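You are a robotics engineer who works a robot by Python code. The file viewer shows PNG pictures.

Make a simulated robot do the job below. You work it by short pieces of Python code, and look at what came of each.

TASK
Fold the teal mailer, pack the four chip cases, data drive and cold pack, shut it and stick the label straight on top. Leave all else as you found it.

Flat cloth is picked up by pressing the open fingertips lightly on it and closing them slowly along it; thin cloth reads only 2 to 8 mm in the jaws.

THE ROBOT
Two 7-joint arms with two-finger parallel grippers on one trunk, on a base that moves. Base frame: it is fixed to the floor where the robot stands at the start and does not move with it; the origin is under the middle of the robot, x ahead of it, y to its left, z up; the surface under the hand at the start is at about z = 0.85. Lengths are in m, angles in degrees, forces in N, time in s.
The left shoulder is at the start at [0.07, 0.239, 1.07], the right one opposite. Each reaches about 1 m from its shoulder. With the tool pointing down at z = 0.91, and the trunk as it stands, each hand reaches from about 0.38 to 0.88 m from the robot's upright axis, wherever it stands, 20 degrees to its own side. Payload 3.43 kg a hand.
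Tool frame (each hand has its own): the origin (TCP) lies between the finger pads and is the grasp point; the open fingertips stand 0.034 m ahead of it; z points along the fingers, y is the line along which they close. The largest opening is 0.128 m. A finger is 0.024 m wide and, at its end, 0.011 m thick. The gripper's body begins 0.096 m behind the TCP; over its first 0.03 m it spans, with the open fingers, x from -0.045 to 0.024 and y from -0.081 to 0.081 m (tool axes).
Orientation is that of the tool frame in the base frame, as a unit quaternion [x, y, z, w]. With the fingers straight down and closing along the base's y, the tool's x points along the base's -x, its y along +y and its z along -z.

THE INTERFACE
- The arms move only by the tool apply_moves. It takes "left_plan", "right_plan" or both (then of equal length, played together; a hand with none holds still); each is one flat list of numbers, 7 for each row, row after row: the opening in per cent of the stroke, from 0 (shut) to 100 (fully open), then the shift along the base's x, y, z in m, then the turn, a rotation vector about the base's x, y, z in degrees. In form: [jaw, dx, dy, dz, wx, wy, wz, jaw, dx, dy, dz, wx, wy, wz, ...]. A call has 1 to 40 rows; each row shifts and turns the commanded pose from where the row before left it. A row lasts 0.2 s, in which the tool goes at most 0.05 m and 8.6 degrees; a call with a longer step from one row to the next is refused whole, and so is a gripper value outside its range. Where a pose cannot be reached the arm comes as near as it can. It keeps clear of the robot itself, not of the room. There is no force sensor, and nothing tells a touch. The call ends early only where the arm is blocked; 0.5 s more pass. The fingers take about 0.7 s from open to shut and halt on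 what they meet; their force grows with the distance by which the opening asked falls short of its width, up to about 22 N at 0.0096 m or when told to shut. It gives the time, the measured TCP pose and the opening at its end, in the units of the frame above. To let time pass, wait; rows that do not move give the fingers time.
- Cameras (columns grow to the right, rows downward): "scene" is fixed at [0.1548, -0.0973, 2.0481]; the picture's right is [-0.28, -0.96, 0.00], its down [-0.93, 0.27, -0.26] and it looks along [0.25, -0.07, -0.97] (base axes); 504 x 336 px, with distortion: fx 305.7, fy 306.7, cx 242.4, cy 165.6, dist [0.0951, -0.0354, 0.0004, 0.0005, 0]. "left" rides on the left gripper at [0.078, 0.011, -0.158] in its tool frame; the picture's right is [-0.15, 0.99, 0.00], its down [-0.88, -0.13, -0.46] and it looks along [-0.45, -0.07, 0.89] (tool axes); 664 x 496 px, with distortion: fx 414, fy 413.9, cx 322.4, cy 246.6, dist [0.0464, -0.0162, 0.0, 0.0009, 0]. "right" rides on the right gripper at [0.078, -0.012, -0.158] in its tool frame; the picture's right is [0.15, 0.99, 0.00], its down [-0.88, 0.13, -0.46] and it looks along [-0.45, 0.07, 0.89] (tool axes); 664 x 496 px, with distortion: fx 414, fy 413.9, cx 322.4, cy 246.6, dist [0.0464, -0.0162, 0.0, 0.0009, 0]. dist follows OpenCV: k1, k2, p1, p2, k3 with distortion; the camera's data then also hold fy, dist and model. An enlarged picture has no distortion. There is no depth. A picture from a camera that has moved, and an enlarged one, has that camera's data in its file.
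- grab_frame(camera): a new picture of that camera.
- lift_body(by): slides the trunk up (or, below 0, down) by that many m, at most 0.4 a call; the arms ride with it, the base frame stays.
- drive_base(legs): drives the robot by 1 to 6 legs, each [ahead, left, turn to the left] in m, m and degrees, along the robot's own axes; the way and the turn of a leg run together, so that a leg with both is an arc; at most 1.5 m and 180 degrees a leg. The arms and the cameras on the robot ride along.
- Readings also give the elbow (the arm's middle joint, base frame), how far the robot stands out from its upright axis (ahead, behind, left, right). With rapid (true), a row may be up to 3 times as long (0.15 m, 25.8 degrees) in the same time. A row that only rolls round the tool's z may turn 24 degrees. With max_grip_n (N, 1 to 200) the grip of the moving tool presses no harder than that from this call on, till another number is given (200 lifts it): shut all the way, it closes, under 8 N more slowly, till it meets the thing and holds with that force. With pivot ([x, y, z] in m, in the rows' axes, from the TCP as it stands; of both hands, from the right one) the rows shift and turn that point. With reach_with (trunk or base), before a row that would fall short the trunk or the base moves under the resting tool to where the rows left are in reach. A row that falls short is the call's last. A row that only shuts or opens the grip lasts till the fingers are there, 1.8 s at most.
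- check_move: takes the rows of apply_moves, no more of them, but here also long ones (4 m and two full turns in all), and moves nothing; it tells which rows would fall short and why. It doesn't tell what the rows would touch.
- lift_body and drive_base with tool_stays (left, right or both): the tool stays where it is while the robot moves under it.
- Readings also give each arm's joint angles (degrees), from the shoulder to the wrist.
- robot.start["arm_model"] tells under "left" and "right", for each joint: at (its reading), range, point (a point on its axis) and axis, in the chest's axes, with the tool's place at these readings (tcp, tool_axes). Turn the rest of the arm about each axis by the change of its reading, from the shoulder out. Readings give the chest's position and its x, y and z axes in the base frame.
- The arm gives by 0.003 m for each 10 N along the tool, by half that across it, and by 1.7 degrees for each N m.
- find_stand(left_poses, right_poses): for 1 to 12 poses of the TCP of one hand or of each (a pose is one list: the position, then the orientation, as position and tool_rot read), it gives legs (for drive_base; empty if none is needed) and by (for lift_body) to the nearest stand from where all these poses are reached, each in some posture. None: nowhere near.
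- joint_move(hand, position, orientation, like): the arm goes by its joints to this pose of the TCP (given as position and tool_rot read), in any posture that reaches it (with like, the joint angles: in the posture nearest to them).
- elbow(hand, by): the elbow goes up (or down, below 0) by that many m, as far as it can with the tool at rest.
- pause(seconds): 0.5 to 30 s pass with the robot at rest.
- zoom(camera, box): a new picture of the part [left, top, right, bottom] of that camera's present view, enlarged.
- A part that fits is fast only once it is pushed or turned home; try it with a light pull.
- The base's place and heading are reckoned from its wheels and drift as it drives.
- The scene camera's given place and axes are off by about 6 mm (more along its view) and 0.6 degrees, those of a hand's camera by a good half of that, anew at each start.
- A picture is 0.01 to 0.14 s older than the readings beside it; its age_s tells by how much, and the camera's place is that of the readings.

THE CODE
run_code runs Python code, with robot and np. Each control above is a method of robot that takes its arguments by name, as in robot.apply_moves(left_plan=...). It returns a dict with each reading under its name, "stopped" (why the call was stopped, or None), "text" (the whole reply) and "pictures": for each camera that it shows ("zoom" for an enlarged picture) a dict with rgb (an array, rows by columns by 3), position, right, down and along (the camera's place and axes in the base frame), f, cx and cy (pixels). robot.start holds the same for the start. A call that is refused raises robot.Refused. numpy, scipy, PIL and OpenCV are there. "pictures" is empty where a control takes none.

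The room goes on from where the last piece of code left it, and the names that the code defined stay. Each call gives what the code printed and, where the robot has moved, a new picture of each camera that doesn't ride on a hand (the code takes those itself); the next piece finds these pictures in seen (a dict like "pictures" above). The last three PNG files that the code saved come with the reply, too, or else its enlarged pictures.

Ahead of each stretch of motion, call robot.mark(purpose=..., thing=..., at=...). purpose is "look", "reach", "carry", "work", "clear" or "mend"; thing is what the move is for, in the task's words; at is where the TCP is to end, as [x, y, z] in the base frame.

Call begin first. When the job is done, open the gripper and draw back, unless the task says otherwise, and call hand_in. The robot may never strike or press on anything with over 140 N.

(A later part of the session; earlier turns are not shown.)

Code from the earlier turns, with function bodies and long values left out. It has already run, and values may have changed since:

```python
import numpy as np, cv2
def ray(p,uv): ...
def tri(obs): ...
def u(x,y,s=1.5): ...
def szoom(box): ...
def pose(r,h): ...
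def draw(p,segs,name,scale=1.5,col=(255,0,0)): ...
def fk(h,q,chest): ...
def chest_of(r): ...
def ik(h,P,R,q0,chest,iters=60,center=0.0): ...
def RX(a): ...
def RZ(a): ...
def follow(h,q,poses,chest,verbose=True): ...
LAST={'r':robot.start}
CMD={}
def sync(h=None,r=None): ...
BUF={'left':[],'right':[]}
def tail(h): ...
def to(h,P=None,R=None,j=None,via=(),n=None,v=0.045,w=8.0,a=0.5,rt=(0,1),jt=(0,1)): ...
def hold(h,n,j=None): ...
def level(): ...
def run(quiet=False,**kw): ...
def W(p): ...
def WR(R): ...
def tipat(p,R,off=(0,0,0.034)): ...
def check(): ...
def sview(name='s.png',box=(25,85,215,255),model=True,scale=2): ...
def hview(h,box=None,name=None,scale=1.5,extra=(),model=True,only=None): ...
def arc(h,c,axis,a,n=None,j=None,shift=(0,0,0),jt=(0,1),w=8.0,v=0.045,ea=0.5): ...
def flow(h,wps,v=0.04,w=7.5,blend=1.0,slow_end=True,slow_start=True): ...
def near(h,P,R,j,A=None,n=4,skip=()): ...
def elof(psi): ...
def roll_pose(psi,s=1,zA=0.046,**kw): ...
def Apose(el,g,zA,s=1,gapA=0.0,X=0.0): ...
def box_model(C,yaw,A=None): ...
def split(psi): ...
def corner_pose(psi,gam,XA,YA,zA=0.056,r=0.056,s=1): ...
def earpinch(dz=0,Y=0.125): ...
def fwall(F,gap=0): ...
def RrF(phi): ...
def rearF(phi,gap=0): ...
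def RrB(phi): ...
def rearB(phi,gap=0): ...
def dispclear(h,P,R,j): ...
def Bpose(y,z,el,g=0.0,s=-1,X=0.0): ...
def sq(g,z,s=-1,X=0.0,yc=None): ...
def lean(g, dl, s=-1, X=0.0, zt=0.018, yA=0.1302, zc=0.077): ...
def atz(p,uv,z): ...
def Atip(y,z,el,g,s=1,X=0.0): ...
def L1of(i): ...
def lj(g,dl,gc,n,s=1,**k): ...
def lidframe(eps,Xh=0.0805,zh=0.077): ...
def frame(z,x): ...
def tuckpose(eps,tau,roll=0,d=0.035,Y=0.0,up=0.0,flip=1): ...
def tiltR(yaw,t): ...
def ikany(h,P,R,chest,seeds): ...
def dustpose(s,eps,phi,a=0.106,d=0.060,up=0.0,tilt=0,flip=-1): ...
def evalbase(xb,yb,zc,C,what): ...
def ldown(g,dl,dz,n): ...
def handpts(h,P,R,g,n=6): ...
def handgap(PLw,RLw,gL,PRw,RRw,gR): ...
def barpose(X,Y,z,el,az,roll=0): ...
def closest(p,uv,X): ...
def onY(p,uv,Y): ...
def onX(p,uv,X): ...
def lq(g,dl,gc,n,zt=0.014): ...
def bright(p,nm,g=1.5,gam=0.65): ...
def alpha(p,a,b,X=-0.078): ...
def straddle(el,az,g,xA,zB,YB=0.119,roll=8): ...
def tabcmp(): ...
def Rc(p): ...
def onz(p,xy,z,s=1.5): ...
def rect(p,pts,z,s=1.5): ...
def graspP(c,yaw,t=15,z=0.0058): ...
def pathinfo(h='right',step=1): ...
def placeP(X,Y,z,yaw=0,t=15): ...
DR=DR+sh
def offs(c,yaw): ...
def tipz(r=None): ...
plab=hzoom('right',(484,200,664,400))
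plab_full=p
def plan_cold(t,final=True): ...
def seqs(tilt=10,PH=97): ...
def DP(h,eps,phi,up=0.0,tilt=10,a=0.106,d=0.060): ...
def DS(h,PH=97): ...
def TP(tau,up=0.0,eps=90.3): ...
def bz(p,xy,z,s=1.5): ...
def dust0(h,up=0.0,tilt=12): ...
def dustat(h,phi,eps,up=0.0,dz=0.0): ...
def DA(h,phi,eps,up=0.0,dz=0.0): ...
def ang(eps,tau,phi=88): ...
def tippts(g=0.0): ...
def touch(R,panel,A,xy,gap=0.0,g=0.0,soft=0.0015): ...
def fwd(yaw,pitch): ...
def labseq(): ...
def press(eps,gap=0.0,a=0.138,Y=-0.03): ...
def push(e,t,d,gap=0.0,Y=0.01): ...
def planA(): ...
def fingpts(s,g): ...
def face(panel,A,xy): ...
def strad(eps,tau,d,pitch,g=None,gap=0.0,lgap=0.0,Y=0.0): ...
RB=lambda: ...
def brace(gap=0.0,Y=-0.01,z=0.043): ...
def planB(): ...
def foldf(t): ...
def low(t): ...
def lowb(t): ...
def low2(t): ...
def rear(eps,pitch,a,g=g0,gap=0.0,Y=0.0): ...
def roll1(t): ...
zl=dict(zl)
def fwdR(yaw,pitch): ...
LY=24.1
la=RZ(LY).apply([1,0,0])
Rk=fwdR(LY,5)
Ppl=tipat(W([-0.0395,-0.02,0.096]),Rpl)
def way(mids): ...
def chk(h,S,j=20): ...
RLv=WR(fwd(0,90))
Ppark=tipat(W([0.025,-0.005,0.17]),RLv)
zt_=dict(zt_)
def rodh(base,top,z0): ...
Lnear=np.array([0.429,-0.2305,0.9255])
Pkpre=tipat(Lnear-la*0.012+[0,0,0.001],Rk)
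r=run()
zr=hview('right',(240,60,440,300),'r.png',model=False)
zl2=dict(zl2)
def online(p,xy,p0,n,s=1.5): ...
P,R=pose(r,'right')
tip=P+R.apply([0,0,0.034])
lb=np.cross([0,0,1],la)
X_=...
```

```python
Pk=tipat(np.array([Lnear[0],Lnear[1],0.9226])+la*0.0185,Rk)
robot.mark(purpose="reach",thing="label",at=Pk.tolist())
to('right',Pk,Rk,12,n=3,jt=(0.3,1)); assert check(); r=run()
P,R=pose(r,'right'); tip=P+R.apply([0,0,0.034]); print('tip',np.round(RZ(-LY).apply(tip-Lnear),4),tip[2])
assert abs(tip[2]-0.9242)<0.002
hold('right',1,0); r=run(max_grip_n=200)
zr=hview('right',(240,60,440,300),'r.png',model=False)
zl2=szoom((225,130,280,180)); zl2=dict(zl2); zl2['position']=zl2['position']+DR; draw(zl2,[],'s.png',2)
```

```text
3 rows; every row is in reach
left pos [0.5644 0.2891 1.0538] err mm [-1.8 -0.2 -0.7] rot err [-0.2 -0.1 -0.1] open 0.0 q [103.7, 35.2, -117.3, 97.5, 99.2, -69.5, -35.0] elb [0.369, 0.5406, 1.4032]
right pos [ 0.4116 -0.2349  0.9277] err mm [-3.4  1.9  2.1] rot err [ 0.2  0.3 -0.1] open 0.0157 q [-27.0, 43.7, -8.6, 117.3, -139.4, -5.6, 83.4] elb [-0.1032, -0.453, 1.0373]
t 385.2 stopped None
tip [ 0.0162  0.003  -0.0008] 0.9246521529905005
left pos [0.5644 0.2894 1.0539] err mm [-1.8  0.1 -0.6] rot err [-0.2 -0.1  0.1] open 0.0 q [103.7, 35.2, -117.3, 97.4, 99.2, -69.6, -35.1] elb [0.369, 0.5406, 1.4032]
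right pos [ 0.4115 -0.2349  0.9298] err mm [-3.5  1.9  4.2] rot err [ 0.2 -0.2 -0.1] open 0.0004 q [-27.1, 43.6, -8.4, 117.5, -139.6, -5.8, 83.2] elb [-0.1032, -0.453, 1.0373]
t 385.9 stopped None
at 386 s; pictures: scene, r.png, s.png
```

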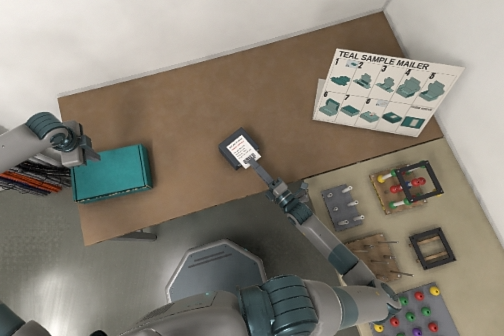

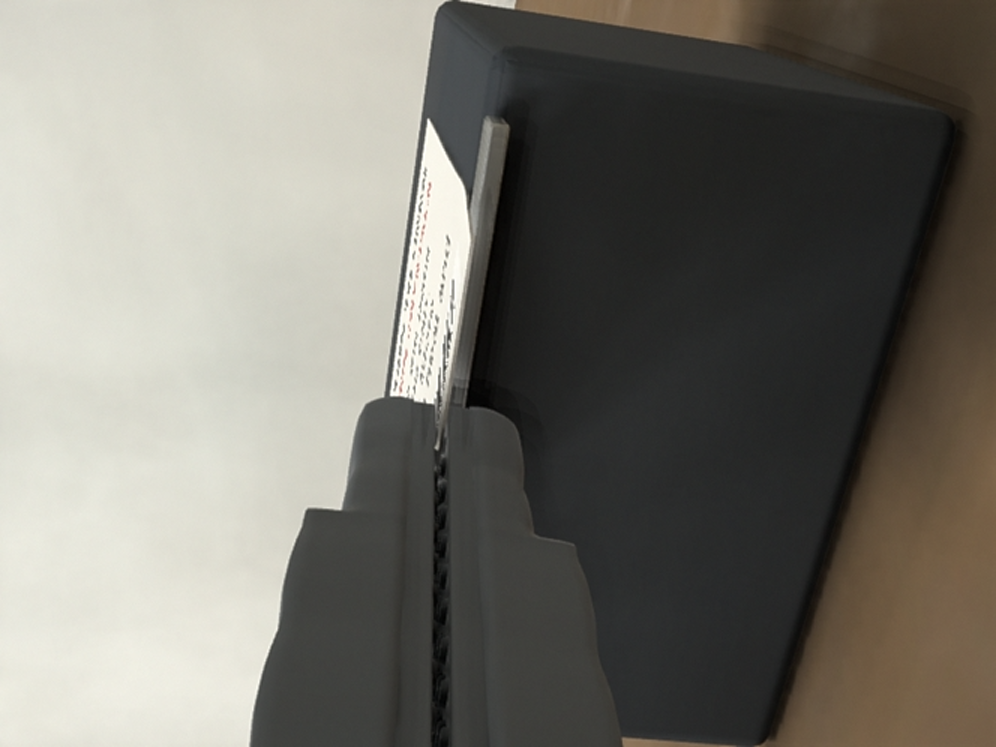

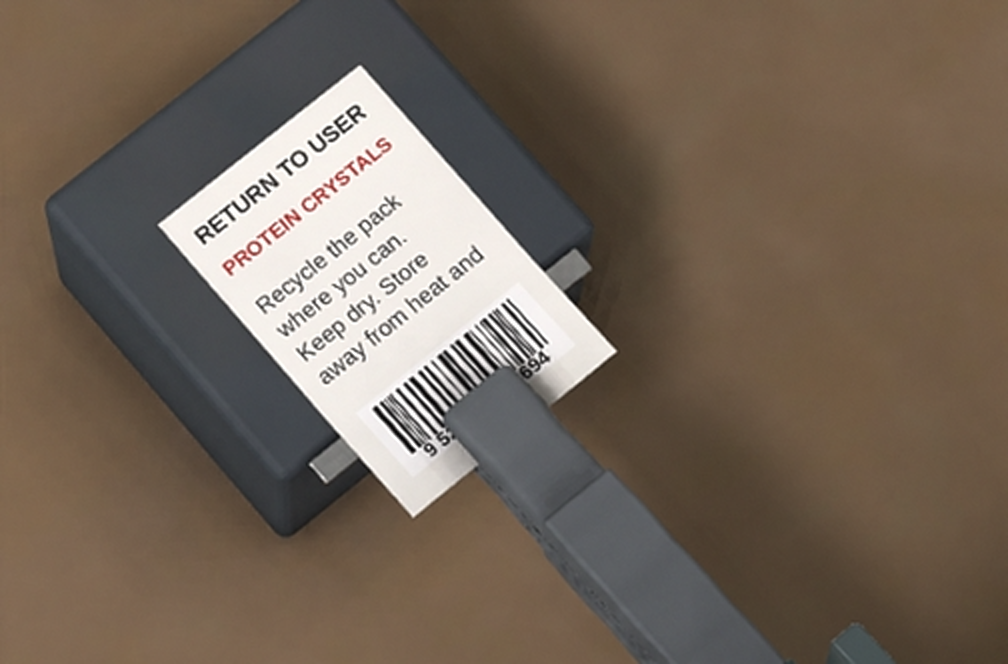

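```python
cF=Lnear+la*0.115; cF[2]=0.925
arc('right',cF,lb,14,n=4)
P1,R1,_=tail('right')
to('right',P1+[0,0,0.035]-la*0.012,R1,n=3)
for b in BUF['right']: print(np.round(b[0]+b[1].apply([0,0,0.034]),3),np.round(b[1].apply([0,0,1]),2))
assert BUF['right'][3][0][2]>Pk[2]+0.015
robot.mark(purpose="carry",thing="label",at=Ppl.tolist())
assert check(); r=run()
zr=hview('right',None,'r.png',model=False)
zl2=szoom((220,125,280,180)); zl2=dict(zl2); zl2['position']=zl2['position']+DR; draw(zl2,[],'s.png',2)
```

```text
[ 0.446 -0.223  0.927] [ 0.9   0.4  -0.14]
[ 0.446 -0.223  0.934] [ 0.89  0.4  -0.21]
[ 0.447 -0.222  0.941] [ 0.88  0.39 -0.28]
[ 0.448 -0.222  0.946] [ 0.86  0.39 -0.33]
[ 0.445 -0.223  0.956] [ 0.86  0.39 -0.33]
[ 0.44  -0.225  0.971] [ 0.86  0.39 -0.33]
[ 0.437 -0.227  0.981] [ 0.86  0.39 -0.33]
7 rows; every row is in reach
left pos [0.566  0.288  1.0555] err mm [-0.2 -1.3  1. ] rot err [-0.1  0.1  0.1] open 0.0 q [103.9, 35.3, -117.3, 97.6, 99.3, -69.8, -35.1] elb [0.3662, 0.5441, 1.4044]
right pos [ 0.4081 -0.2415  0.9933] err mm [ 0.4 -1.5  1.2] rot err [ 0.3  0.1 -0. ] open 0.0004 q [-28.4, 42.4, 7.0, 134.6, -139.7, 28.8, 90.9] elb [-0.1148, -0.4519, 1.0399]
t 387.9 stopped None
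at 388 s; pictures: scene, r.png, s.png
```

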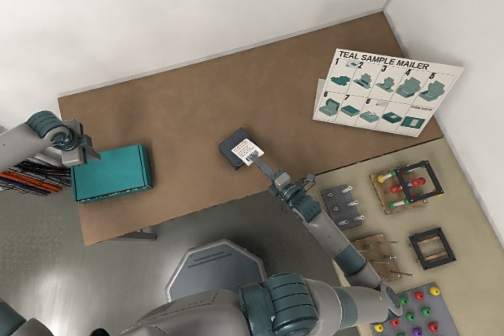

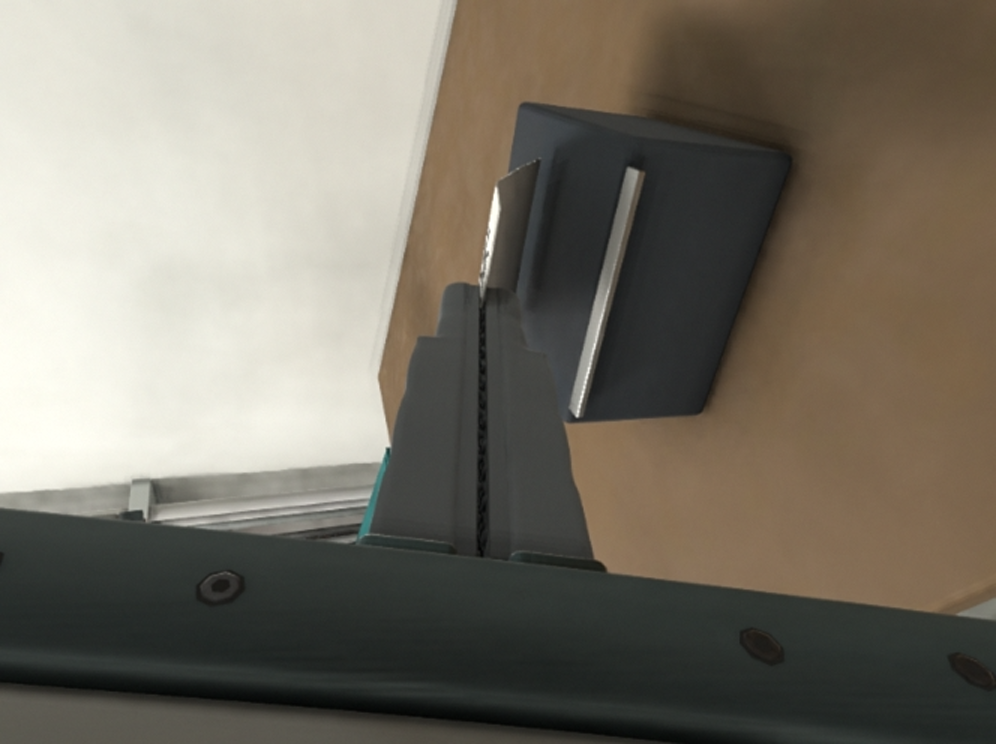

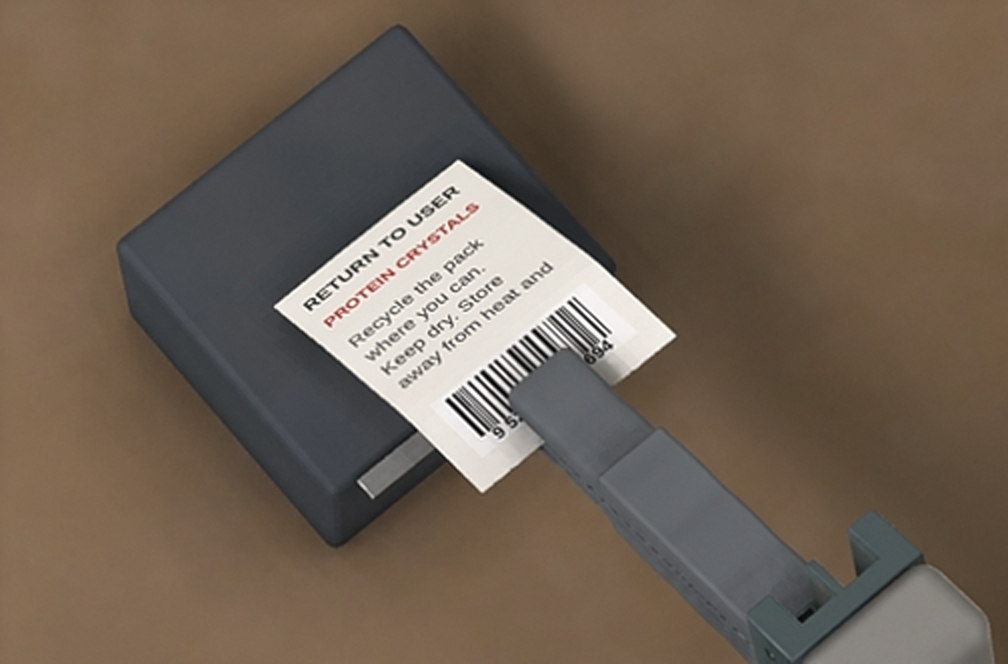

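```python
zr=hview('right',(290,85,400,215),'r.png',model=False); bright(zr,'r.png',1.5,0.7)
print('disp corners before',[np.round(onz(zl,x,0.921,2),4) for x in[(487,28),(408,541)]],'now',[np.round(onz(zl2,x,0.921,2),4) for x in[(399,25),(329,489)]])
```

```text
disp corners before [array([ 0.5834, -0.2272,  0.921 ]), array([ 0.4378, -0.1629,  0.921 ])] now [array([ 0.5834, -0.2276,  0.921 ]), array([ 0.4382, -0.164 ,  0.921 ])]
at 388 s; pictures: r.png
```

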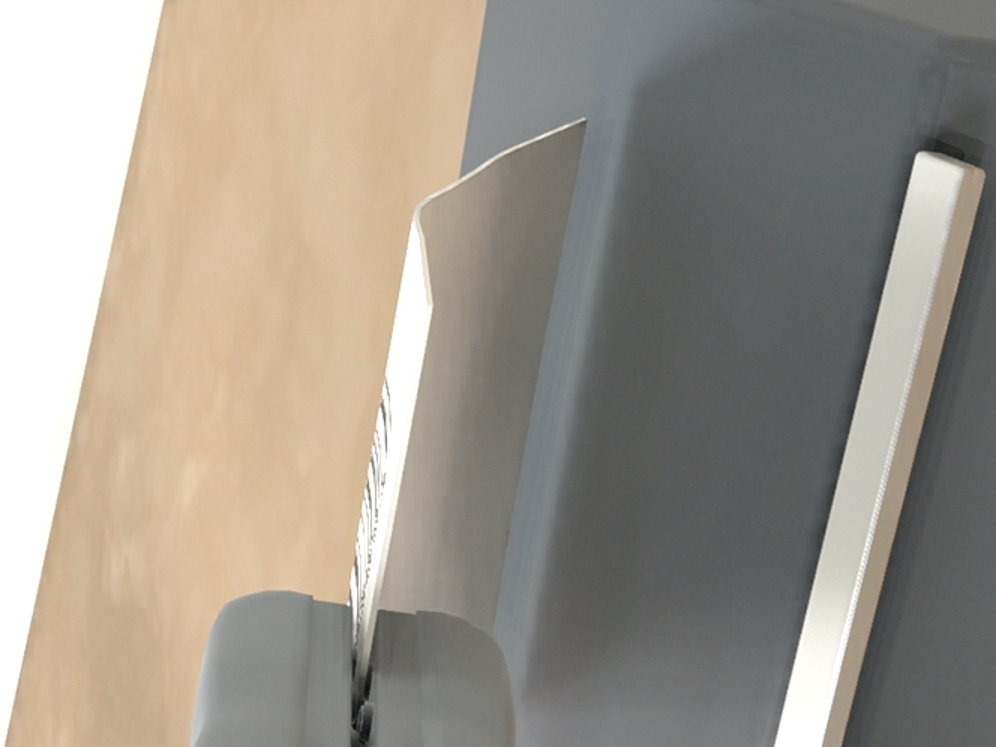

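```python
P,R=pose(r,'right'); tip=P+R.apply([0,0,0.034])
for x in[(431,305),(417,210),(495,159),(545,135),(586,120)]:
    X_=online(zr,x,tip+R.apply([0.0405,0,0]),R.apply([1,0,0])); print(np.round(R.inv().apply(X_-tip),4),round(X_[2],4))
for a_,b_ in(((677,336),(431,305)),((458,159),(586,120))):
    X_,res=tri([(zl2,u(*a_,2)),(zr,u(*b_))]); print(np.round(R.inv().apply(X_-tip),4),np.round(X_,4),res)
Rpl=WR(fwdR(0,12)); Ppl=tipat(W([-0.04,-0.02,0.135]),Rpl)
for nm,mid in(('near',[([0.45,-0.12,1.0],15),([0.49,0.10,1.0],5)]),('far',[([0.55,-0.15,1.03],15),([0.60,0.08,1.02],5)]),('far2',[([0.62,-0.2,1.05],10),([0.66,0.0,1.05],-5),([0.56,0.23,1.02],0)])):
    S=[('c',tipat(p_,fwdR(y_,12)),fwdR(y_,12)) for p_,y_ in mid]+[('pl',Ppl,Rpl)]
    print(nm); chk('right',S,0)
c2=chest_of(r); qR=np.array(r['right_joint angles'])
for sd in([60,-10,-110,90,0,-100,20],[40,0,-90,100,-30,-90,0],[80,-10,-125,95,10,-105,30]):
    q_,ep,er,pts=ik('right',Ppl,Rpl,np.array(sd,float),c2,80,0.3); print(np.round(q_),round(ep,4),round(er,1),np.round(pts[3],2))
for yb in(0.25,0.33,0.4):
    c3=(np.array([-0.056,yb,1.33]),np.eye(3)); print(yb); o=follow('right',qR,[('ride',P+[0,yb-0.083,0.02],R),('pl',Ppl,Rpl)],c3)
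    o=follow('left',np.array(r['left_joint angles']),[('park',)+pose(r,'left'),('press',tipat(W([0.04,-0.02,0.078]),RLv),RLv),('press2',tipat(W([-0.045,-0.02,0.078]),RLv),RLv)],c3)
```

```text
[ 0.0405  0.0004 -0.0187] 0.9877
[0.0405 0.0001 0.0163] 0.9766
[0.0405 0.0082 0.0487] 0.9584
[0.0405 0.0144 0.0689] 0.9459
[0.0405 0.02   0.0845] 0.9356
[ 0.0412  0.0001 -0.0182] [ 0.4385 -0.273   0.9879] [array([-0.7,  1.2]), array([-2. , -8.4])]
[0.0404 0.0206 0.0943] [ 0.5291 -0.2313  0.9318] [array([-1. ,  1.6]), array([-1.5, -7.7])]
near
c 2; c 6; pl 9; 9 rows; right hand would fall short: row 3, 4, 5, 6, 7, 8, 9 (row 3: the arm would meet the robot's body; short by 0.009 m and 0.0 degrees; another posture of the arm reaches the last pose; with reach_with the robot looks for a place from which the rows are in reach)
far
c 3; c 7; pl 11; 11 rows; right hand would fall short: row 5, 6, 7, 8, 9, 10, 11 (row 5: the arm would meet the robot's body; short by 0.05 m and 2.0 degrees; another posture of the arm reaches the last pose; with reach_with the robot looks for a place from which the rows are in reach)
far2
c 3; c 7; c 11; pl 13; 13 rows; right hand would fall short: row 5, 6, 7, 8, 9, 10, 11, 12, 13 (row 5: the arm would meet the robot's body; short by 0.052 m and 4.0 degrees; another posture of the arm reaches the last pose; with reach_with the robot looks for a place from which the rows are in reach)
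[ 20. -14. -72.  92. -59. -86. -22.] 0.0 0.0 [ 0.16 -0.03  0.95]
[ 20. -14. -72.  92. -59. -86. -22.] 0.0 0.0 [ 0.16 -0.03  0.95]
[ 21. -14. -72.  92. -59. -86. -22.] 0.0 0.0 [ 0.16 -0.03  0.95]
0.25
ride       err 0.0 [ -25.   32.   16.  136. -127.   42.   76.] elbow [-0.11 -0.22  0.99]
pl         err 83.6 [ -25.  -23.  -13.  117. -164.   12.   44.] elbow [-0.12  0.18  0.96]
park       err 0.0 [ 91.  18. -98.  90.  92. -82. -22.] elbow [0.43 0.59 1.34]
press      err 0.0 [ 81.  15. -98.  82.  83. -79. -25.] elbow [0.43 0.57 1.27]
press2     err 0.0 [ 81.  20. -99. 100.  80. -80. -11.] elbow [0.42 0.6  1.26]
0.33
ride       err 0.0 [ -25.   32.   16.  136. -127.   42.   76.] elbow [-0.11 -0.14  0.99]
pl         err 52.8 [ -23.  -23.   -6.  124. -164.   22.   49.] elbow [-0.11  0.26  0.96]
park       err 0.0 [ 91.   8. -98.  82.  92. -82. -20.] elbow [0.44 0.6  1.34]
press      err 0.0 [ 81.   5. -97.  73.  84. -80. -24.] elbow [0.43 0.57 1.26]
press2     err 0.0 [ 81.   9. -99.  92.  81. -80.  -8.] elbow [0.43 0.6  1.26]
0.4
ride       err 0.0 [ -25.   32.   16.  136. -127.   42.   76.] elbow [-0.11 -0.07  0.99]
pl         err 29.9 [ -20.  -23.    1.  129. -164.   31.   53.] elbow [-0.09  0.33  0.95]
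park       err 0.0 [ 90.  -1. -97.  72.  93. -83. -20.] elbow [0.44 0.6  1.33]
press      err 0.0 [ 80.  -5. -96.  63.  84. -81. -25.] elbow [0.43 0.57 1.26]
press2     err 0.0 [ 80.  -0. -98.  83.  81. -81.  -8.] elbow [0.43 0.61 1.26]
at 388 s; pictures: scene
```

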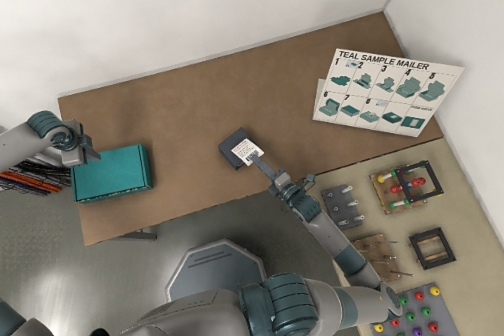

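```python
Rpl=WR(fwdR(0,6)); Ppl=tipat(W([-0.05,-0.03,0.15]),Rpl)
cands=[]
for sd in([60,-10,-110,90,0,-100,20],[45,-10,-95,95,-25,-95,0],[80,-10,-125,95,10,-105,30],[30,-12,-80,92,-45,-90,-10]):
    q_,ep,er,pts=ik('right',Ppl,Rpl,np.array(sd,float),c2,80,0.0); print(np.round(q_),round(ep,4),round(er,1),np.round(pts[3],2)); cands.append(q_)
for qf in (cands[0],cands[1]):
    print(np.round(qf))
    for t in np.linspace(0,1,9):
        p_,Rr,pts,_=fk('right',qR+(qf-qR)*t,c2); print('  ',np.round(p_+Rr@np.array([0,0,0.034]),3),'z',np.round(Rr[:,2],2),'down',np.round(Rr[:,1],2),'elbow',np.round(pts[3],2),'wrist',np.round(pts[5],2))
print(robot.joint_move.__doc__)
```

```text
[  52.  -13. -107.   93.  -29. -115.    7.] 0.0 0.0 [ 0.33 -0.04  1.07]
[  45.  -11. -100.   93.  -39. -110.   -1.] 0.0 0.0 [ 0.3  -0.05  1.03]
[  76.  -23. -130.   93.   12. -115.   42.] 0.0175 3.3 [0.38 0.03 1.22]
[ 29. -11. -84.  93. -56. -96. -14.] 0.0 0.0 [ 0.22 -0.05  0.97]
[  52.  -13. -107.   93.  -29. -115.    7.]
   [ 0.435 -0.229  0.984] z [ 0.86  0.39 -0.32] down [-0.3  -0.13 -0.95] elbow [-0.11 -0.45  1.04] wrist [ 0.2  -0.33  1.07]
   [ 0.466 -0.128  1.031] z [0.85 0.52 0.02] down [-0.1   0.2  -0.97] elbow [-0.07 -0.41  0.99] wrist [ 0.24 -0.27  1.02]
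   [ 0.496 -0.063  1.083] z [0.84 0.45 0.32] down [ 0.05  0.52 -0.85] elbow [-0.02 -0.36  0.95] wrist [ 0.27 -0.18  1.  ]
   [ 0.527 -0.01   1.112] z [0.85 0.28 0.45] down [ 0.12  0.73 -0.67] elbow [ 0.05 -0.3   0.92] wrist [ 0.3  -0.08  0.99]
   [0.554 0.057 1.111] z [0.91 0.15 0.4 ] down [ 0.11  0.82 -0.56] elbow [ 0.12 -0.25  0.92] wrist [0.31 0.02 1.  ]
   [0.562 0.144 1.088] z [0.96 0.12 0.24] down [ 0.04  0.82 -0.57] elbow [ 0.18 -0.19  0.94] wrist [0.3  0.11 1.02]
   [0.545 0.226 1.053] z [0.99 0.13 0.05] down [-0.06  0.7  -0.71] elbow [ 0.24 -0.14  0.97] wrist [0.28 0.19 1.04]
   [0.513 0.272 1.017] z [ 0.99  0.09 -0.09] down [-0.12  0.42 -0.9 ] elbow [ 0.29 -0.09  1.01] wrist [0.25 0.25 1.04]
   [0.49  0.268 1.001] z [ 0.99 -0.05 -0.1 ] down [-0.1   0.01 -0.99] elbow [ 0.33 -0.04  1.07] wrist [0.22 0.28 1.03]
[  45.  -11. -100.   93.  -39. -110.   -1.]
   [ 0.435 -0.229  0.984] z [ 0.86  0.39 -0.32] down [-0.3  -0.13 -0.95] elbow [-0.11 -0.45  1.04] wrist [ 0.2  -0.33  1.07]
   [ 0.464 -0.136  1.024] z [0.86 0.51 0.  ] down [-0.09  0.16 -0.98] elbow [-0.08 -0.41  0.99] wrist [ 0.23 -0.27  1.02]
   [ 0.493 -0.074  1.071] z [0.85 0.45 0.29] down [ 0.07  0.44 -0.89] elbow [-0.03 -0.36  0.95] wrist [ 0.26 -0.19  0.99]
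   [ 0.522 -0.025  1.099] z [0.86 0.28 0.43] down [ 0.17  0.64 -0.75] elbow [ 0.03 -0.31  0.93] wrist [ 0.29 -0.1   0.98]
   [0.549 0.033 1.099] z [0.9  0.13 0.41] down [ 0.19  0.73 -0.66] elbow [ 0.09 -0.25  0.92] wrist [ 0.3  -0.    0.99]
   [0.561 0.11  1.08 ] z [0.96 0.07 0.27] down [ 0.14  0.73 -0.67] elbow [ 0.15 -0.2   0.93] wrist [0.3  0.09 1.01]
   [0.55  0.191 1.051] z [0.99 0.06 0.1 ] down [ 0.04  0.63 -0.78] elbow [ 0.21 -0.15  0.95] wrist [0.28 0.17 1.02]
   [0.521 0.25  1.02 ] z [ 1.    0.04 -0.05] down [-0.06  0.38 -0.92] elbow [ 0.26 -0.1   0.99] wrist [0.25 0.24 1.03]
   [0.49  0.268 1.   ] z [ 0.99 -0.05 -0.1 ] down [-0.1   0.01 -0.99] elbow [ 0.3  -0.05  1.03] wrist [0.22 0.28 1.03]
None
at 388 s; pictures: none, as the robot has not moved
```

```python
Rpl=WR(fwdR(0,10)); Rj=WR(fwdR(3,10)); Pj=tipat(W([-0.025,-0.15,0.15]),Rj)
qf,ep,er,pts=ik('right',Pj,Rj,np.array([45,0,-95,110,-25,-95,0.]),c2,80,0.0); print(np.round(qf),ep,er,np.round(pts[3],2))
for t in np.linspace(0,1,9):
    p_,Rr,pts,_=fk('right',qR+(qf-qR)*t,c2); tp=p_+Rr@np.array([0,0,0.034]); print('  ',np.round(tp,3),'label end',np.round(tp+Rr@np.array([0,0.025,0.09]),3),'down',np.round(Rr[:,1],2),'elbow',np.round(pts[3],2),'wrist',np.round(pts[5],2))
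S=[('hover',tipat(W([-0.03,-0.023,0.14]),Rpl),Rpl),('down',tipat(W([-0.0375,-0.023,0.091]),Rpl),Rpl),('out',tipat(W([-0.075,-0.023,0.105]),Rpl),Rpl)]
q_=qf.copy()
for n,P_,R_ in S:
    q_,ep,er,pts=ik('right',P_,R_,q_,c2,80,0.0); print(n,np.round(q_),round(ep,4),round(er,1),np.round(pts[3],2))
```

```text
[  50.    7. -101.  114.  -33. -110.   -0.] 1.3156793832105142e-07 2.7660703954740087e-05 [ 0.33 -0.18  1.05]
   [ 0.435 -0.229  0.984] label end [ 0.506 -0.197  0.931] down [-0.3  -0.13 -0.95] elbow [-0.11 -0.45  1.04] wrist [ 0.2  -0.33  1.07]
   [ 0.458 -0.127  1.051] label end [ 0.531 -0.074  1.029] down [-0.06  0.15 -0.99] elbow [-0.07 -0.42  1.  ] wrist [ 0.23 -0.27  1.04]
   [ 0.474 -0.069  1.121] label end [ 0.549 -0.013  1.13 ] down [ 0.11  0.44 -0.89] elbow [-0.02 -0.39  0.96] wrist [ 0.26 -0.2   1.03]
   [ 0.495 -0.037  1.166] label end [0.571 0.01  1.193] down [ 0.2   0.64 -0.74] elbow [ 0.04 -0.35  0.95] wrist [ 0.28 -0.13  1.03]
   [ 0.521 -0.002  1.173] label end [0.602 0.034 1.203] down [ 0.21  0.75 -0.63] elbow [ 0.11 -0.32  0.94] wrist [ 0.29 -0.05  1.04]
   [0.541 0.05  1.149] label end [0.628 0.08  1.167] down [ 0.16  0.76 -0.63] elbow [ 0.17 -0.28  0.95] wrist [0.29 0.02 1.05]
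   [0.544 0.109 1.103] label end [0.633 0.136 1.099] down [ 0.05  0.66 -0.75] elbow [ 0.23 -0.25  0.97] wrist [0.28 0.08 1.06]
   [0.528 0.149 1.047] label end [0.616 0.169 1.021] down [-0.08  0.41 -0.91] elbow [ 0.29 -0.21  1.  ] wrist [0.26 0.12 1.06]
   [0.509 0.147 1.   ] label end [0.593 0.147 0.96 ] down [-0.17 -0.   -0.98] elbow [ 0.33 -0.18  1.05] wrist [0.24 0.15 1.05]
hover [  50.  -12. -101.   91.  -28. -110.    4.] 0.0 0.0 [ 0.32 -0.04  1.06]
down [  51.  -14. -110.   85.  -22. -110.   14.] 0.0 0.0 [ 0.32 -0.03  1.07]
out [  42.  -12. -102.   90.  -36. -110.    3.] 0.0 0.0 [ 0.28 -0.04  1.02]
at 388 s; pictures: none, as the robot has not moved
```

```python
robot.mark(purpose="carry",thing="label",at=tipat(W([-0.0375,-0.023,0.091]),Rpl).tolist())
Ru=fwdR(LY,10); to('right',tipat([0.445,-0.215,1.025],Ru),Ru,n=3); assert check(); r=run()
assert not r['stopped']
r=robot.joint_move(hand='right',position=Pj.tolist(),orientation=Rj.as_quat().tolist(),like=[float(x) for x in qf]); LAST['r']=r; print(r['text'])
CMD['right']=(Pj,Rj,0)
q=sview('s.png',(60,120,190,215),model=False)
zr=hview('right',None,'r.png',model=False)
pl=hview('left',None,'l.png',model=False)
```

```text
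3 rows; every row is in reach
left pos [0.5651 0.2887 1.0549] err mm [-1.1 -0.6  0.4] rot err [-0.1  0.1  0.1] open 0.0 q [103.9, 35.3, -117.3, 97.7, 99.3, -69.7, -35.0] elb [0.3662, 0.5441, 1.4044]
right pos [ 0.4139 -0.231   1.0321] err mm [-0.5 -2.3  1.2] rot err [0.1 0.2 0.1] open 0.0004 q [-27.9, 40.4, 7.2, 135.8, -139.6, 22.2, 89.7] elb [-0.1131, -0.441, 1.031]
t 389.1 stopped None
Traceback (most recent call last):
  File "code257", line 4, in <module>
    r=robot.joint_move(hand='right',position=Pj.tolist(),orientation=Rj.as_quat().tolist(),like=[float(x) for x in qf]); LAST['r']=r; print(r['text'])
Refused: it found no way there; nothing moved
at 389 s; pictures: scene
```

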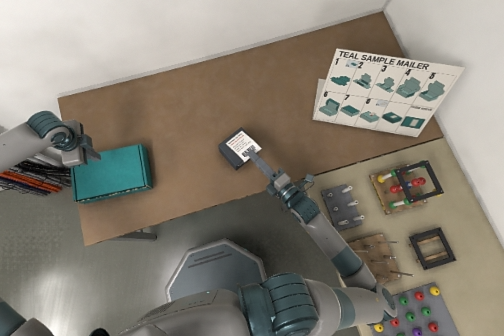

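```python
r=LAST['r']; qR=np.array(r['right_joint angles']); c2=chest_of(r)
def devi(qa,qb):
    Ps=np.array([fk('right',qa+(qb-qa)*t,c2)[0] for t in np.linspace(0,1,21)]); d=Ps[-1]-Ps[0]; t=np.clip((Ps-Ps[0])@d/(d@d),0,1)
    E=np.array([fk('right',qa+(qb-qa)*t,c2)[2][3] for t in np.linspace(0,1,21)])
    return round(float(np.linalg.norm(Ps-Ps[0]-t[:,None]*d,axis=1).max()),3),round(float(Ps[:,2].min()),3),round(float(E[:,2].min()),2)
print('tried',devi(qR,qf))
for tp,yw,pt in(([0.51,0.147,1.0],0,10),([0.56,0.10,1.02],0,10),([0.56,0.0,1.03],5,10),([0.55,-0.1,1.03],10,10),([0.58,0.12,1.05],-10,10),([0.5,-0.2,1.03],10,5)):
    R_=fwdR(yw,pt); P_=tipat(tp,R_)
    for sd in([45,0,-95,110,-25,-95,0.],[65,20,-115,115,0,-100,20.],[25,20,-70,115,-45,-75,-20.],[40,60,-90,130,-10,-70,0.]):
        q_,ep,er,pts=ik('right',P_,R_,np.array(sd),c2,80,0.0)
        if ep<0.001: print(tp,yw,np.round(q_).astype(int).tolist(),np.round(pts[3],2),devi(qR,q_))
```

```text
tried (0.155, 1.007, 0.94)
[0.51, 0.147, 1.0] 0 [50, 7, -101, 113, -32, -110, 0] [ 0.33 -0.18  1.05] (0.154, 1.006, 0.94)
[0.51, 0.147, 1.0] 0 [59, 4, -110, 113, -24, -115, 11] [ 0.37 -0.16  1.1 ] (0.167, 1.006, 0.94)
[0.51, 0.147, 1.0] 0 [23, 5, -73, 113, -52, -87, -25] [ 0.19 -0.17  0.94] (0.106, 1.006, 0.92)
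[0.51, 0.147, 1.0] 0 [42, 8, -92, 113, -40, -104, -8] [ 0.29 -0.19  1.01] (0.141, 1.006, 0.93)
[0.56, 0.1, 1.02] 0 [58, 13, -102, 116, -25, -106, 5] [ 0.37 -0.23  1.1 ] (0.162, 1.026, 0.95)
[0.56, 0.1, 1.02] 0 [80, 3, -127, 116, -2, -113, 37] [ 0.43 -0.16  1.24] (0.191, 1.021, 0.95)
[0.56, 0.1, 1.02] 0 [28, 11, -68, 116, -44, -84, -25] [ 0.22 -0.21  0.96] (0.118, 1.026, 0.93)
[0.56, 0.1, 1.02] 0 [52, 14, -95, 116, -30, -102, -2] [ 0.34 -0.24  1.06] (0.154, 1.026, 0.95)
[0.56, 0.0, 1.03] 5 [57, 31, -100, 127, -29, -94, 4] [ 0.33 -0.36  1.12] (0.179, 1.033, 0.98)
[0.56, 0.0, 1.03] 5 [77, 24, -124, 127, -19, -103, 25] [ 0.39 -0.31  1.22] (0.208, 1.033, 0.97)
[0.56, 0.0, 1.03] 5 [27, 28, -65, 127, -35, -77, -23] [ 0.2  -0.34  0.99] (0.143, 1.033, 0.96)
[0.56, 0.0, 1.03] 5 [46, 32, -87, 127, -32, -88, -6] [ 0.28 -0.36  1.07] (0.166, 1.033, 0.98)
[0.55, -0.1, 1.03] 10 [54, 51, -98, 132, -33, -76, 7] [ 0.25 -0.47  1.15] (0.187, 1.033, 1.01)
[0.55, -0.1, 1.03] 10 [80, 43, -131, 133, -31, -88, 27] [ 0.33 -0.43  1.25] (0.243, 1.033, 1.0)
[0.55, -0.1, 1.03] 10 [26, 47, -62, 132, -30, -63, -14] [ 0.16 -0.46  1.05] (0.148, 1.033, 1.01)
[0.55, -0.1, 1.03] 10 [44, 51, -85, 132, -33, -71, 0] [ 0.22 -0.47  1.12] (0.172, 1.033, 1.01)
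[0.58, 0.12, 1.05] -10 [51, 5, -88, 108, -30, -110, -6] [ 0.34 -0.17  1.06] (0.137, 1.033, 0.94)
[0.58, 0.12, 1.05] -10 [61, 5, -98, 108, -20, -115, 5] [ 0.38 -0.17  1.12] (0.145, 1.033, 0.94)
[0.58, 0.12, 1.05] -10 [30, 0, -66, 108, -49, -93, -27] [ 0.24 -0.14  0.97] (0.109, 1.033, 0.92)
[0.58, 0.12, 1.05] -10 [45, 5, -82, 108, -36, -106, -13] [ 0.32 -0.17  1.03] (0.131, 1.033, 0.93)
[0.5, -0.2, 1.03] 10 [52, 67, -105, 134, -52, -69, 21] [ 0.16 -0.54  1.2 ] (0.214, 1.033, 1.02)
[0.5, -0.2, 1.03] 10 [77, 60, -137, 134, -51, -82, 31] [ 0.23 -0.52  1.25] (0.27, 1.033, 1.01)
[0.5, -0.2, 1.03] 10 [15, 64, -60, 134, -48, -55, 7] [ 0.08 -0.54  1.13] (0.147, 1.033, 1.03)
[0.5, -0.2, 1.03] 10 [35, 67, -85, 134, -51, -63, 16] [ 0.12 -0.54  1.17] (0.183, 1.033, 1.02)
at 389 s; pictures: none, as the robot has not moved
```

```python
Rj=Rpl
def camgap(q_):
    p_,Rr,pts,_=fk('right',q_,c2); a=pts[5]; b=pts[3]; C_=p_+np.array([[x,y,z] for x in(0.06,0.10) for y in(-0.032,0.008) for z in(-0.19,-0.148)])@Rr.T
    t=np.clip((C_-a)@(b-a)/((b-a)@(b-a)),0,1); return round(float(np.linalg.norm(C_-a-t[:,None]*(b-a),axis=1).min()),3)
print('refused end posture',camgap(qf))
for tp in([0.505,-0.17,1.02],[0.505,-0.12,1.02],[0.505,-0.06,0.945],[0.47,-0.06,0.955],[0.505,-0.12,0.945],[0.47,-0.12,0.955],[0.555,-0.06,0.945]):
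    P_=tipat(tp,Rj)
    for sd in([-5,50,-35,134,-40,-45,0.],[15,55,-60,134,-40,-60,0.]):
        q_,ep,er,pts=ik('right',P_,Rj,np.array(sd),c2,80,0.0); print(tp,np.round(q_).astype(int).tolist(),round(ep,3),np.round(pts[3],2),devi(qR,q_),camgap(q_))
```

```text
refused end posture 0.023
[0.505, -0.17, 1.02] [5, 42, -43, 137, -37, -68, -22] 0.0 [ 0.06 -0.43  1.  ] (0.148, 1.026, 1.0) 0.069
[0.505, -0.17, 1.02] [17, 49, -60, 137, -39, -76, -11] 0.0 [ 0.11 -0.47  1.05] (0.165, 1.026, 1.01) 0.063
[0.505, -0.12, 1.02] [7, 35, -47, 137, -40, -72, -27] 0.0 [ 0.08 -0.39  0.97] (0.147, 1.026, 0.97) 0.067
[0.505, -0.12, 1.02] [19, 41, -62, 137, -41, -81, -16] 0.0 [ 0.13 -0.42  1.01] (0.162, 1.026, 0.99) 0.059
[0.505, -0.06, 0.945] [3, 25, -50, 124, -52, -65, -22] 0.0 [ 0.05 -0.32  0.93] (0.108, 0.951, 0.93) 0.07
[0.505, -0.06, 0.945] [15, 32, -66, 124, -51, -77, -12] 0.0 [ 0.12 -0.36  0.96] (0.133, 0.951, 0.96) 0.062
[0.47, -0.06, 0.955] [0, 26, -51, 129, -55, -67, -24] 0.0 [ 0.03 -0.32  0.93] (0.114, 0.961, 0.93) 0.068
[0.47, -0.06, 0.955] [12, 32, -67, 129, -53, -80, -14] 0.0 [ 0.1  -0.37  0.96] (0.14, 0.961, 0.96) 0.059
[0.505, -0.12, 0.945] [1, 33, -46, 126, -49, -62, -18] 0.0 [ 0.04 -0.37  0.96] (0.113, 0.951, 0.96) 0.071
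[0.505, -0.12, 0.945] [13, 40, -63, 126, -49, -73, -8] 0.0 [ 0.1  -0.42  1.  ] (0.14, 0.951, 0.99) 0.064
[0.47, -0.12, 0.955] [-3, 34, -46, 131, -51, -64, -19] 0.0 [ 0.01 -0.38  0.96] (0.119, 0.961, 0.96) 0.07
[0.47, -0.12, 0.955] [10, 41, -64, 131, -52, -76, -9] 0.0 [ 0.08 -0.42  1.  ] (0.147, 0.961, 0.99) 0.062
[0.555, -0.06, 0.945] [9, 24, -49, 118, -47, -63, -22] 0.0 [ 0.09 -0.32  0.94] (0.104, 0.951, 0.94) 0.071
[0.555, -0.06, 0.945] [20, 31, -64, 118, -46, -73, -12] 0.0 [ 0.15 -0.35  0.97] (0.126, 0.951, 0.96) 0.064
at 389 s; pictures: none, as the robot has not moved
```

```python
Pj=tipat([0.505,-0.165,1.02],Rj)
r=robot.joint_move(hand='right',position=Pj.tolist(),orientation=Rj.as_quat().tolist(),like=[15,48,-57,137,-39,-74,-12]); LAST['r']=r; print(r['text'])
CMD['right']=(Pj,Rj,0)
for dy in(0.30,0.34,0.38):
    S=[(n,P_-[0,dy,0],Rpl) for n,P_ in(('hover',tipat(W([-0.03,-0.023,0.14]),Rpl)),('down',tipat(W([-0.0375,-0.023,0.091]),Rpl)),('out',tipat(W([-0.075,-0.023,0.105]),Rpl)))]
    print(dy); chk('right',S,0)
    chk('left',[(n,P_-[0,dy,0],RLv) for n,P_ in(('park',Ppark),('p1',tipat(W([0.045,-0.02,0.078]),RLv)),('p2',tipat(W([-0.045,-0.02,0.078]),RLv)))],0)
zr=hview('right',None,'r.png',model=False)
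```

```text
Traceback (most recent call last):
  File "code260", line 2, in <module>
    r=robot.joint_move(hand='right',position=Pj.tolist(),orientation=Rj.as_quat().tolist(),like=[15,48,-57,137,-39,-74,-12]); LAST['r']=r; print(r['text'])
Refused: it found no way there; nothing moved
at 389 s; pictures: scene
```

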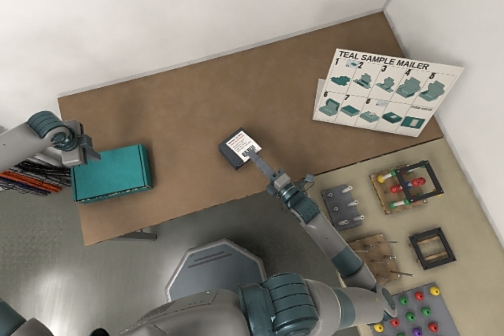

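```python
def byw(w,yw,pt):
    R_=fwdR(yw,pt); return np.array(w)+R_.apply([0,0,0.236]),R_
W1=[('a',)+byw([0.21,-0.325,0.99],23,-10),('b',)+byw([0.23,-0.29,0.99],6,-6),('c',)+byw([0.245,-0.20,1.04],-3,10)]
o=follow('right',qR,W1,c2)
for dy in(0.30,0.36,0.42):
    S=[(n,P_-[0,dy,0],Rpl) for n,P_ in(('hover',tipat(W([-0.03,-0.023,0.14]),Rpl)),('down',tipat(W([-0.0375,-0.023,0.091]),Rpl)),('out',tipat(W([-0.075,-0.023,0.105]),Rpl)))]
    print(dy); chk('right',W1+S,0)
    chk('left',[(n,P_-[0,dy,0],RLv) for n,P_ in(('park',Ppark),('p1',tipat(W([0.045,-0.02,0.078]),RLv)),('p2',tipat(W([-0.045,-0.02,0.078]),RLv)))],0)
```

```text
a          err 0.0 [ -23.   53.  -15.  124. -109.  -24.   57.] elbow [-0.07 -0.5   1.07]
b          err 0.0 [-20.  39.  -9. 124. -69. -22.   9.] elbow [-0.08 -0.43  1.  ]
c          err 0.0 [ -5.  42. -30. 133. -36. -55. -22.] elbow [ 0.01 -0.44  1.  ]
0.3
a 2; b 4; c 6; hover 9; down 10; out 11; 11 rows; right hand would fall short: row 7, 8, 9, 10, 11 (row 7: the arm would meet the robot's body; short by 0.053 m and 0.0 degrees; another posture of the arm reaches the last pose; with reach_with the robot looks for a place from which the rows are in reach)
park 5; p1 7; p2 9; 9 rows; every row is in reach
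0.36
a 2; b 4; c 6; hover 8; down 9; out 10; 10 rows; right hand would fall short: row 7, 8, 9, 10 (row 7: the arm would meet the robot's body; short by 0.054 m and 0.0 degrees; another posture of the arm reaches the last pose; with reach_with the robot looks for a place from which the rows are in reach)
park 6; p1 8; p2 10; 10 rows; every row is in reach
0.42
a 2; b 4; c 6; hover 7; down 8; out 9; 9 rows; right hand would fall short: row 7, 8, 9 (row 7: the arm would meet the robot's body; short by 0.057 m and 0.0 degrees; another posture of the arm reaches the last pose; with reach_with the robot looks for a place from which the rows are in reach)
park 6; p1 8; p2 10; 10 rows; every row is in reach
at 389 s; pictures: scene
```

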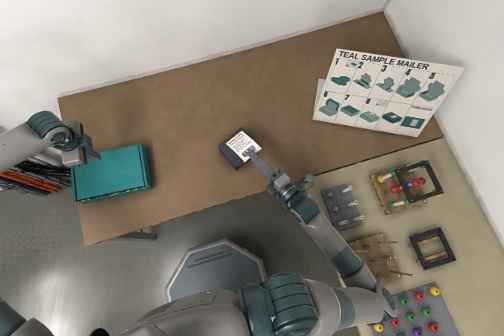

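```python
def probe(tag,pts):
    print(tag); chk('right',W1[:2]+[('p',)+byw(*p_) for p_ in pts],0)
probe('yaw only',[([0.23,-0.29,0.99],-15,5),([0.23,-0.29,0.99],-30,5),([0.23,-0.29,0.99],-45,5),([0.23,-0.29,0.99],-60,5)])
probe('left, yaw 20',[([0.24,-0.22,0.99],20,0),([0.24,-0.16,0.99],20,0),([0.24,-0.10,0.99],20,0),([0.24,-0.04,0.99],20,0),([0.24,0.02,0.99],20,0)])
probe('left, low',[([0.24,-0.22,0.99],-3,10),([0.24,-0.16,0.99],-3,10),([0.24,-0.10,0.99],-3,10),([0.24,-0.04,0.99],-3,10)])
probe('left, further out',[([0.30,-0.27,0.99],-3,10),([0.34,-0.22,0.99],-3,10),([0.34,-0.16,0.99],-3,10),([0.34,-0.10,0.99],-3,10),([0.34,-0.04,0.99],-3,10),([0.34,0.02,0.99],-3,10)])
```

```text
yaw only
a 2; b 4; p 6; p 8; p 10; p 12; 12 rows; right hand would fall short: row 8, 9, 10, 11, 12 (row 8: the arm would meet the robot's body; short by 0.011 m and 2.0 degrees; another posture of the arm reaches the last pose; with reach_with the robot looks for a place from which the rows are in reach)
left, yaw 20
a 2; b 4; p 6; p 7; p 8; p 9; p 10; 10 rows; right hand would fall short: row 10 (row 10: the arm would meet the robot's body; short by 0.05 m and 0.0 degrees; another posture of the arm reaches the last pose; with reach_with the robot looks for a place from which the rows are in reach)
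left, low
a 2; b 4; p 6; p 7; p 8; p 9; 9 rows; right hand would fall short: row 7, 8, 9 (row 7: the arm would meet the robot's body; short by 0.019 m and 0.0 degrees; another posture of the arm reaches the last pose; with reach_with the robot looks for a place from which the rows are in reach)
left, further out
a 2; b 4; p 6; p 7; p 8; p 9; p 10; p 11; 11 rows; right hand would fall short: row 8, 9, 10, 11 (row 8: the arm would meet the robot's body; short by 0.028 m and 0.0 degrees; another posture of the arm reaches the last pose; with reach_with the robot looks for a place from which the rows are in reach)
at 389 s; pictures: scene
```

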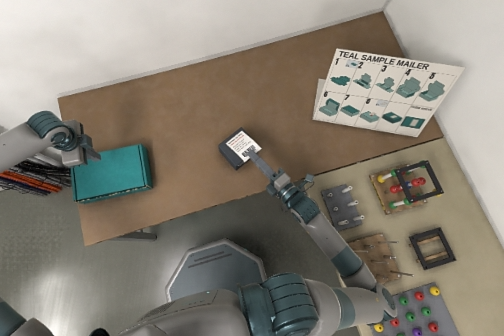

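```python
DY=0.52; sv=np.array([0,DY,0])
Ph=tipat(W([-0.03,-0.023,0.15]),Rpl)
S=[(n,P_-sv,R_) for n,P_,R_ in(('hover',Ph,Rpl),('down',tipat(W([-0.0375,-0.023,0.091]),Rpl),Rpl),('left2cm',tipat(W([-0.0375,0.0,0.091]),Rpl),Rpl),('out',tipat(W([-0.075,-0.023,0.105]),Rpl),Rpl))]
chk('right',W1[:2]+S,0)
for ln in(25,35):
    RLl=WR(RX(-ln)*fwd(0,90)); print(np.round(RLl.apply([0,0,1]),2))
    Pp_=tipat(W([0.035,0.02,0.17]),RLl)
    chk('left',[('park0',Pp_,RLl)]+[(n,P_-sv,RLl) for n,P_ in(('park',Pp_),('p1',tipat(W([0.045,-0.02,0.083]),RLl)),('p1r',tipat(W([0.045,-0.045,0.083]),RLl)),('p2',tipat(W([-0.045,-0.02,0.083]),RLl)))],0)
```

```text
a 2; b 4; hover 6; down 7; left2cm 8; out 9; 9 rows; every row is in reach
[-0.02 -0.42 -0.91]
park0 2; park 10; p1 12; p1r 13; p2 15; 15 rows; left hand would fall short: row 13 (row 13: joint 2 at its end (1 is at the shoulder); short by 0.02 m and 0.0 degrees; another posture of the arm reaches the last pose; with reach_with the robot looks for a place from which the rows are in reach)
[-0.03 -0.57 -0.82]
park0 3; park 11; p1 13; p1r 14; p2 16; 16 rows; every row is in reach
at 389 s; pictures: scene
```

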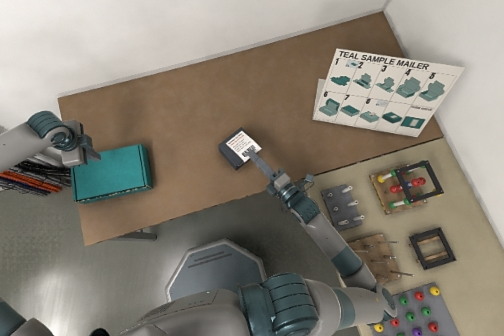

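```python
DY=0.51; sv=np.array([0,DY,0])
RLl=WR(RX(-35)*fwd(0,90)); Pp_=tipat(W([0.035,0.025,0.18]),RLl)
flow('right',[(W1[0][1],W1[0][2],0),(W1[1][1],W1[1][2],0),(Ph-sv,Rpl,0)],blend=1.0,w=6.5)
to('left',Pp_,RLl,0,n=len(BUF['right'])); level()
for b in BUF['right']: print(np.round(b[0]+b[1].apply([0,0,0.034]),3),'label end z %.3f'%(b[0]+b[1].apply([0,0.024,0.125]))[2],'disp %.0f'%(1000*dispclear('right',*b)))
assert check()
robot.mark(purpose="carry",thing="label",at=Ph.tolist())
r=run()
assert not r['stopped'] and np.linalg.norm(pose(r,'right')[0]-(Ph-sv))<0.008
zr=hview('right',None,'r.png',model=False)
```

```text
[ 0.447 -0.216  1.027] label end z 0.992 disp 94
[ 0.45  -0.218  1.031] label end z 1.005 disp 98
[ 0.453 -0.22   1.034] label end z 1.019 disp 101
[ 0.459 -0.225  1.035] label end z 1.026 disp 98
[ 0.474 -0.239  1.028] label end z 1.018 disp 90
[ 0.489 -0.254  1.022] label end z 1.009 disp 81
[ 0.499 -0.258  1.015] label end z 0.997 disp 75
[ 0.504 -0.249  1.009] label end z 0.983 disp 71
[ 0.508 -0.24   1.003] label end z 0.968 disp 69
[ 0.51  -0.236  1.   ] label end z 0.961 disp 67
10 rows; every row is in reach
STOPPED time: 390.6
left_position: [0.5683, 0.3071, 1.0573]
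left_tool_rot: [0.721, 0.684, -0.082, 0.076]
left_opening: 0.0
left_joint angles: [100.6, 42.6, -112.9, 95.7, 105.8, -64.8, -45.8]
left_elbow: [0.342, 0.5821, 1.3773]
right_position: [0.4271, -0.2364, 1.0296]
right_tool_rot: [-0.545, 0.369, -0.422, 0.624]
right_opening: 0.0004
right_joint angles: [-26.8, 40.6, -1.7, 124.5, -138.3, -8.0, 83.0]
right_elbow: [-0.1094, -0.4382, 1.0266]
left joints allow a turn about the tool's z of: [120.0, -230.0]
right joints allow a turn about the tool's z of: [120.0, -280.0]
trunk travel left (down, up): [-0.811, 0.129]
robot x, y, heading: [-0.0619, 0.0754, -0.1]
stands out: [0.7, 0.299, 0.596, 0.599]
chest position: [-0.0599, 0.0822, 1.3295]
chest axes: [[1.0, -0.0004, -0.0015], [0.0004, 1.0, -0.003], [0.0015, 0.003, 1.0]]
stopped in row 6 (right hand): the arm was blocked; the commanded pose is now the measured one
left pos [0.5683 0.3071 1.0573] err mm [-10.4 -31.1  -1.1] rot err [22.1 -1.  -0.1] open 0.0 q [100.6, 42.6, -112.9, 95.7, 105.8, -64.8, -45.8] elb [0.342, 0.5821, 1.3773]
right pos [ 0.4271 -0.2364  1.0296] err mm [-49.8  -2.3  23.2] rot err [  3.  -17.6  24.6] open 0.0004 q [-26.8, 40.6, -1.7, 124.5, -138.3, -8.0, 83.0] elb [-0.1094, -0.4382, 1.0266]
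t 390.6 stopped stopped in row 6 (right hand): the arm was blocked; the commanded pose is now the measured one
Traceback (most recent call last):
  File "code264", line 9, in <module>
    assert not r['stopped'] and np.linalg.norm(pose(r,'right')[0]-(Ph-sv))<0.008
           ^^^^^^^^^^^^^^^^^^^^^^^^^^^^^^^^^^^^^^^^^^^^^^^^^^^^^^^^^^^^^^^^^^^^^
AssertionError
at 391 s; pictures: scene
```

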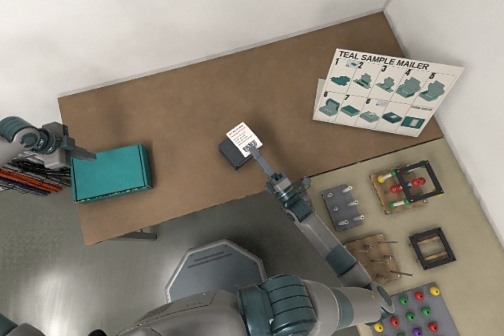

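```python
sync()
zt2=szoom((300,160,420,300)); zt2=dict(zt2); zt2['position']=zt2['position']+DR; draw(zt2,[],'s.png',2)
zt3=szoom((325,220,450,336)); zt3=dict(zt3); zt3['position']=zt3['position']+DR; draw(zt3,[],'t.png',2)
zr=hview('right',None,'r.png',model=False)
print(list(robot.start['pictures'].keys()))
qn=np.array(r['right_joint angles']); c2=chest_of(r)
print(np.round(fk('right',qn,c2)[2],3))
```

```text
['scene', 'right', 'left']
[[ 0.006 -0.083  1.33 ]
 [ 0.006 -0.159  1.33 ]
 [-0.038 -0.243  1.243]
 [-0.111 -0.438  1.025]
 [-0.005 -0.413  0.998]
 [ 0.206 -0.325  0.998]
 [ 0.257 -0.304  1.005]]
at 391 s; pictures: s.png, t.png, r.png
```

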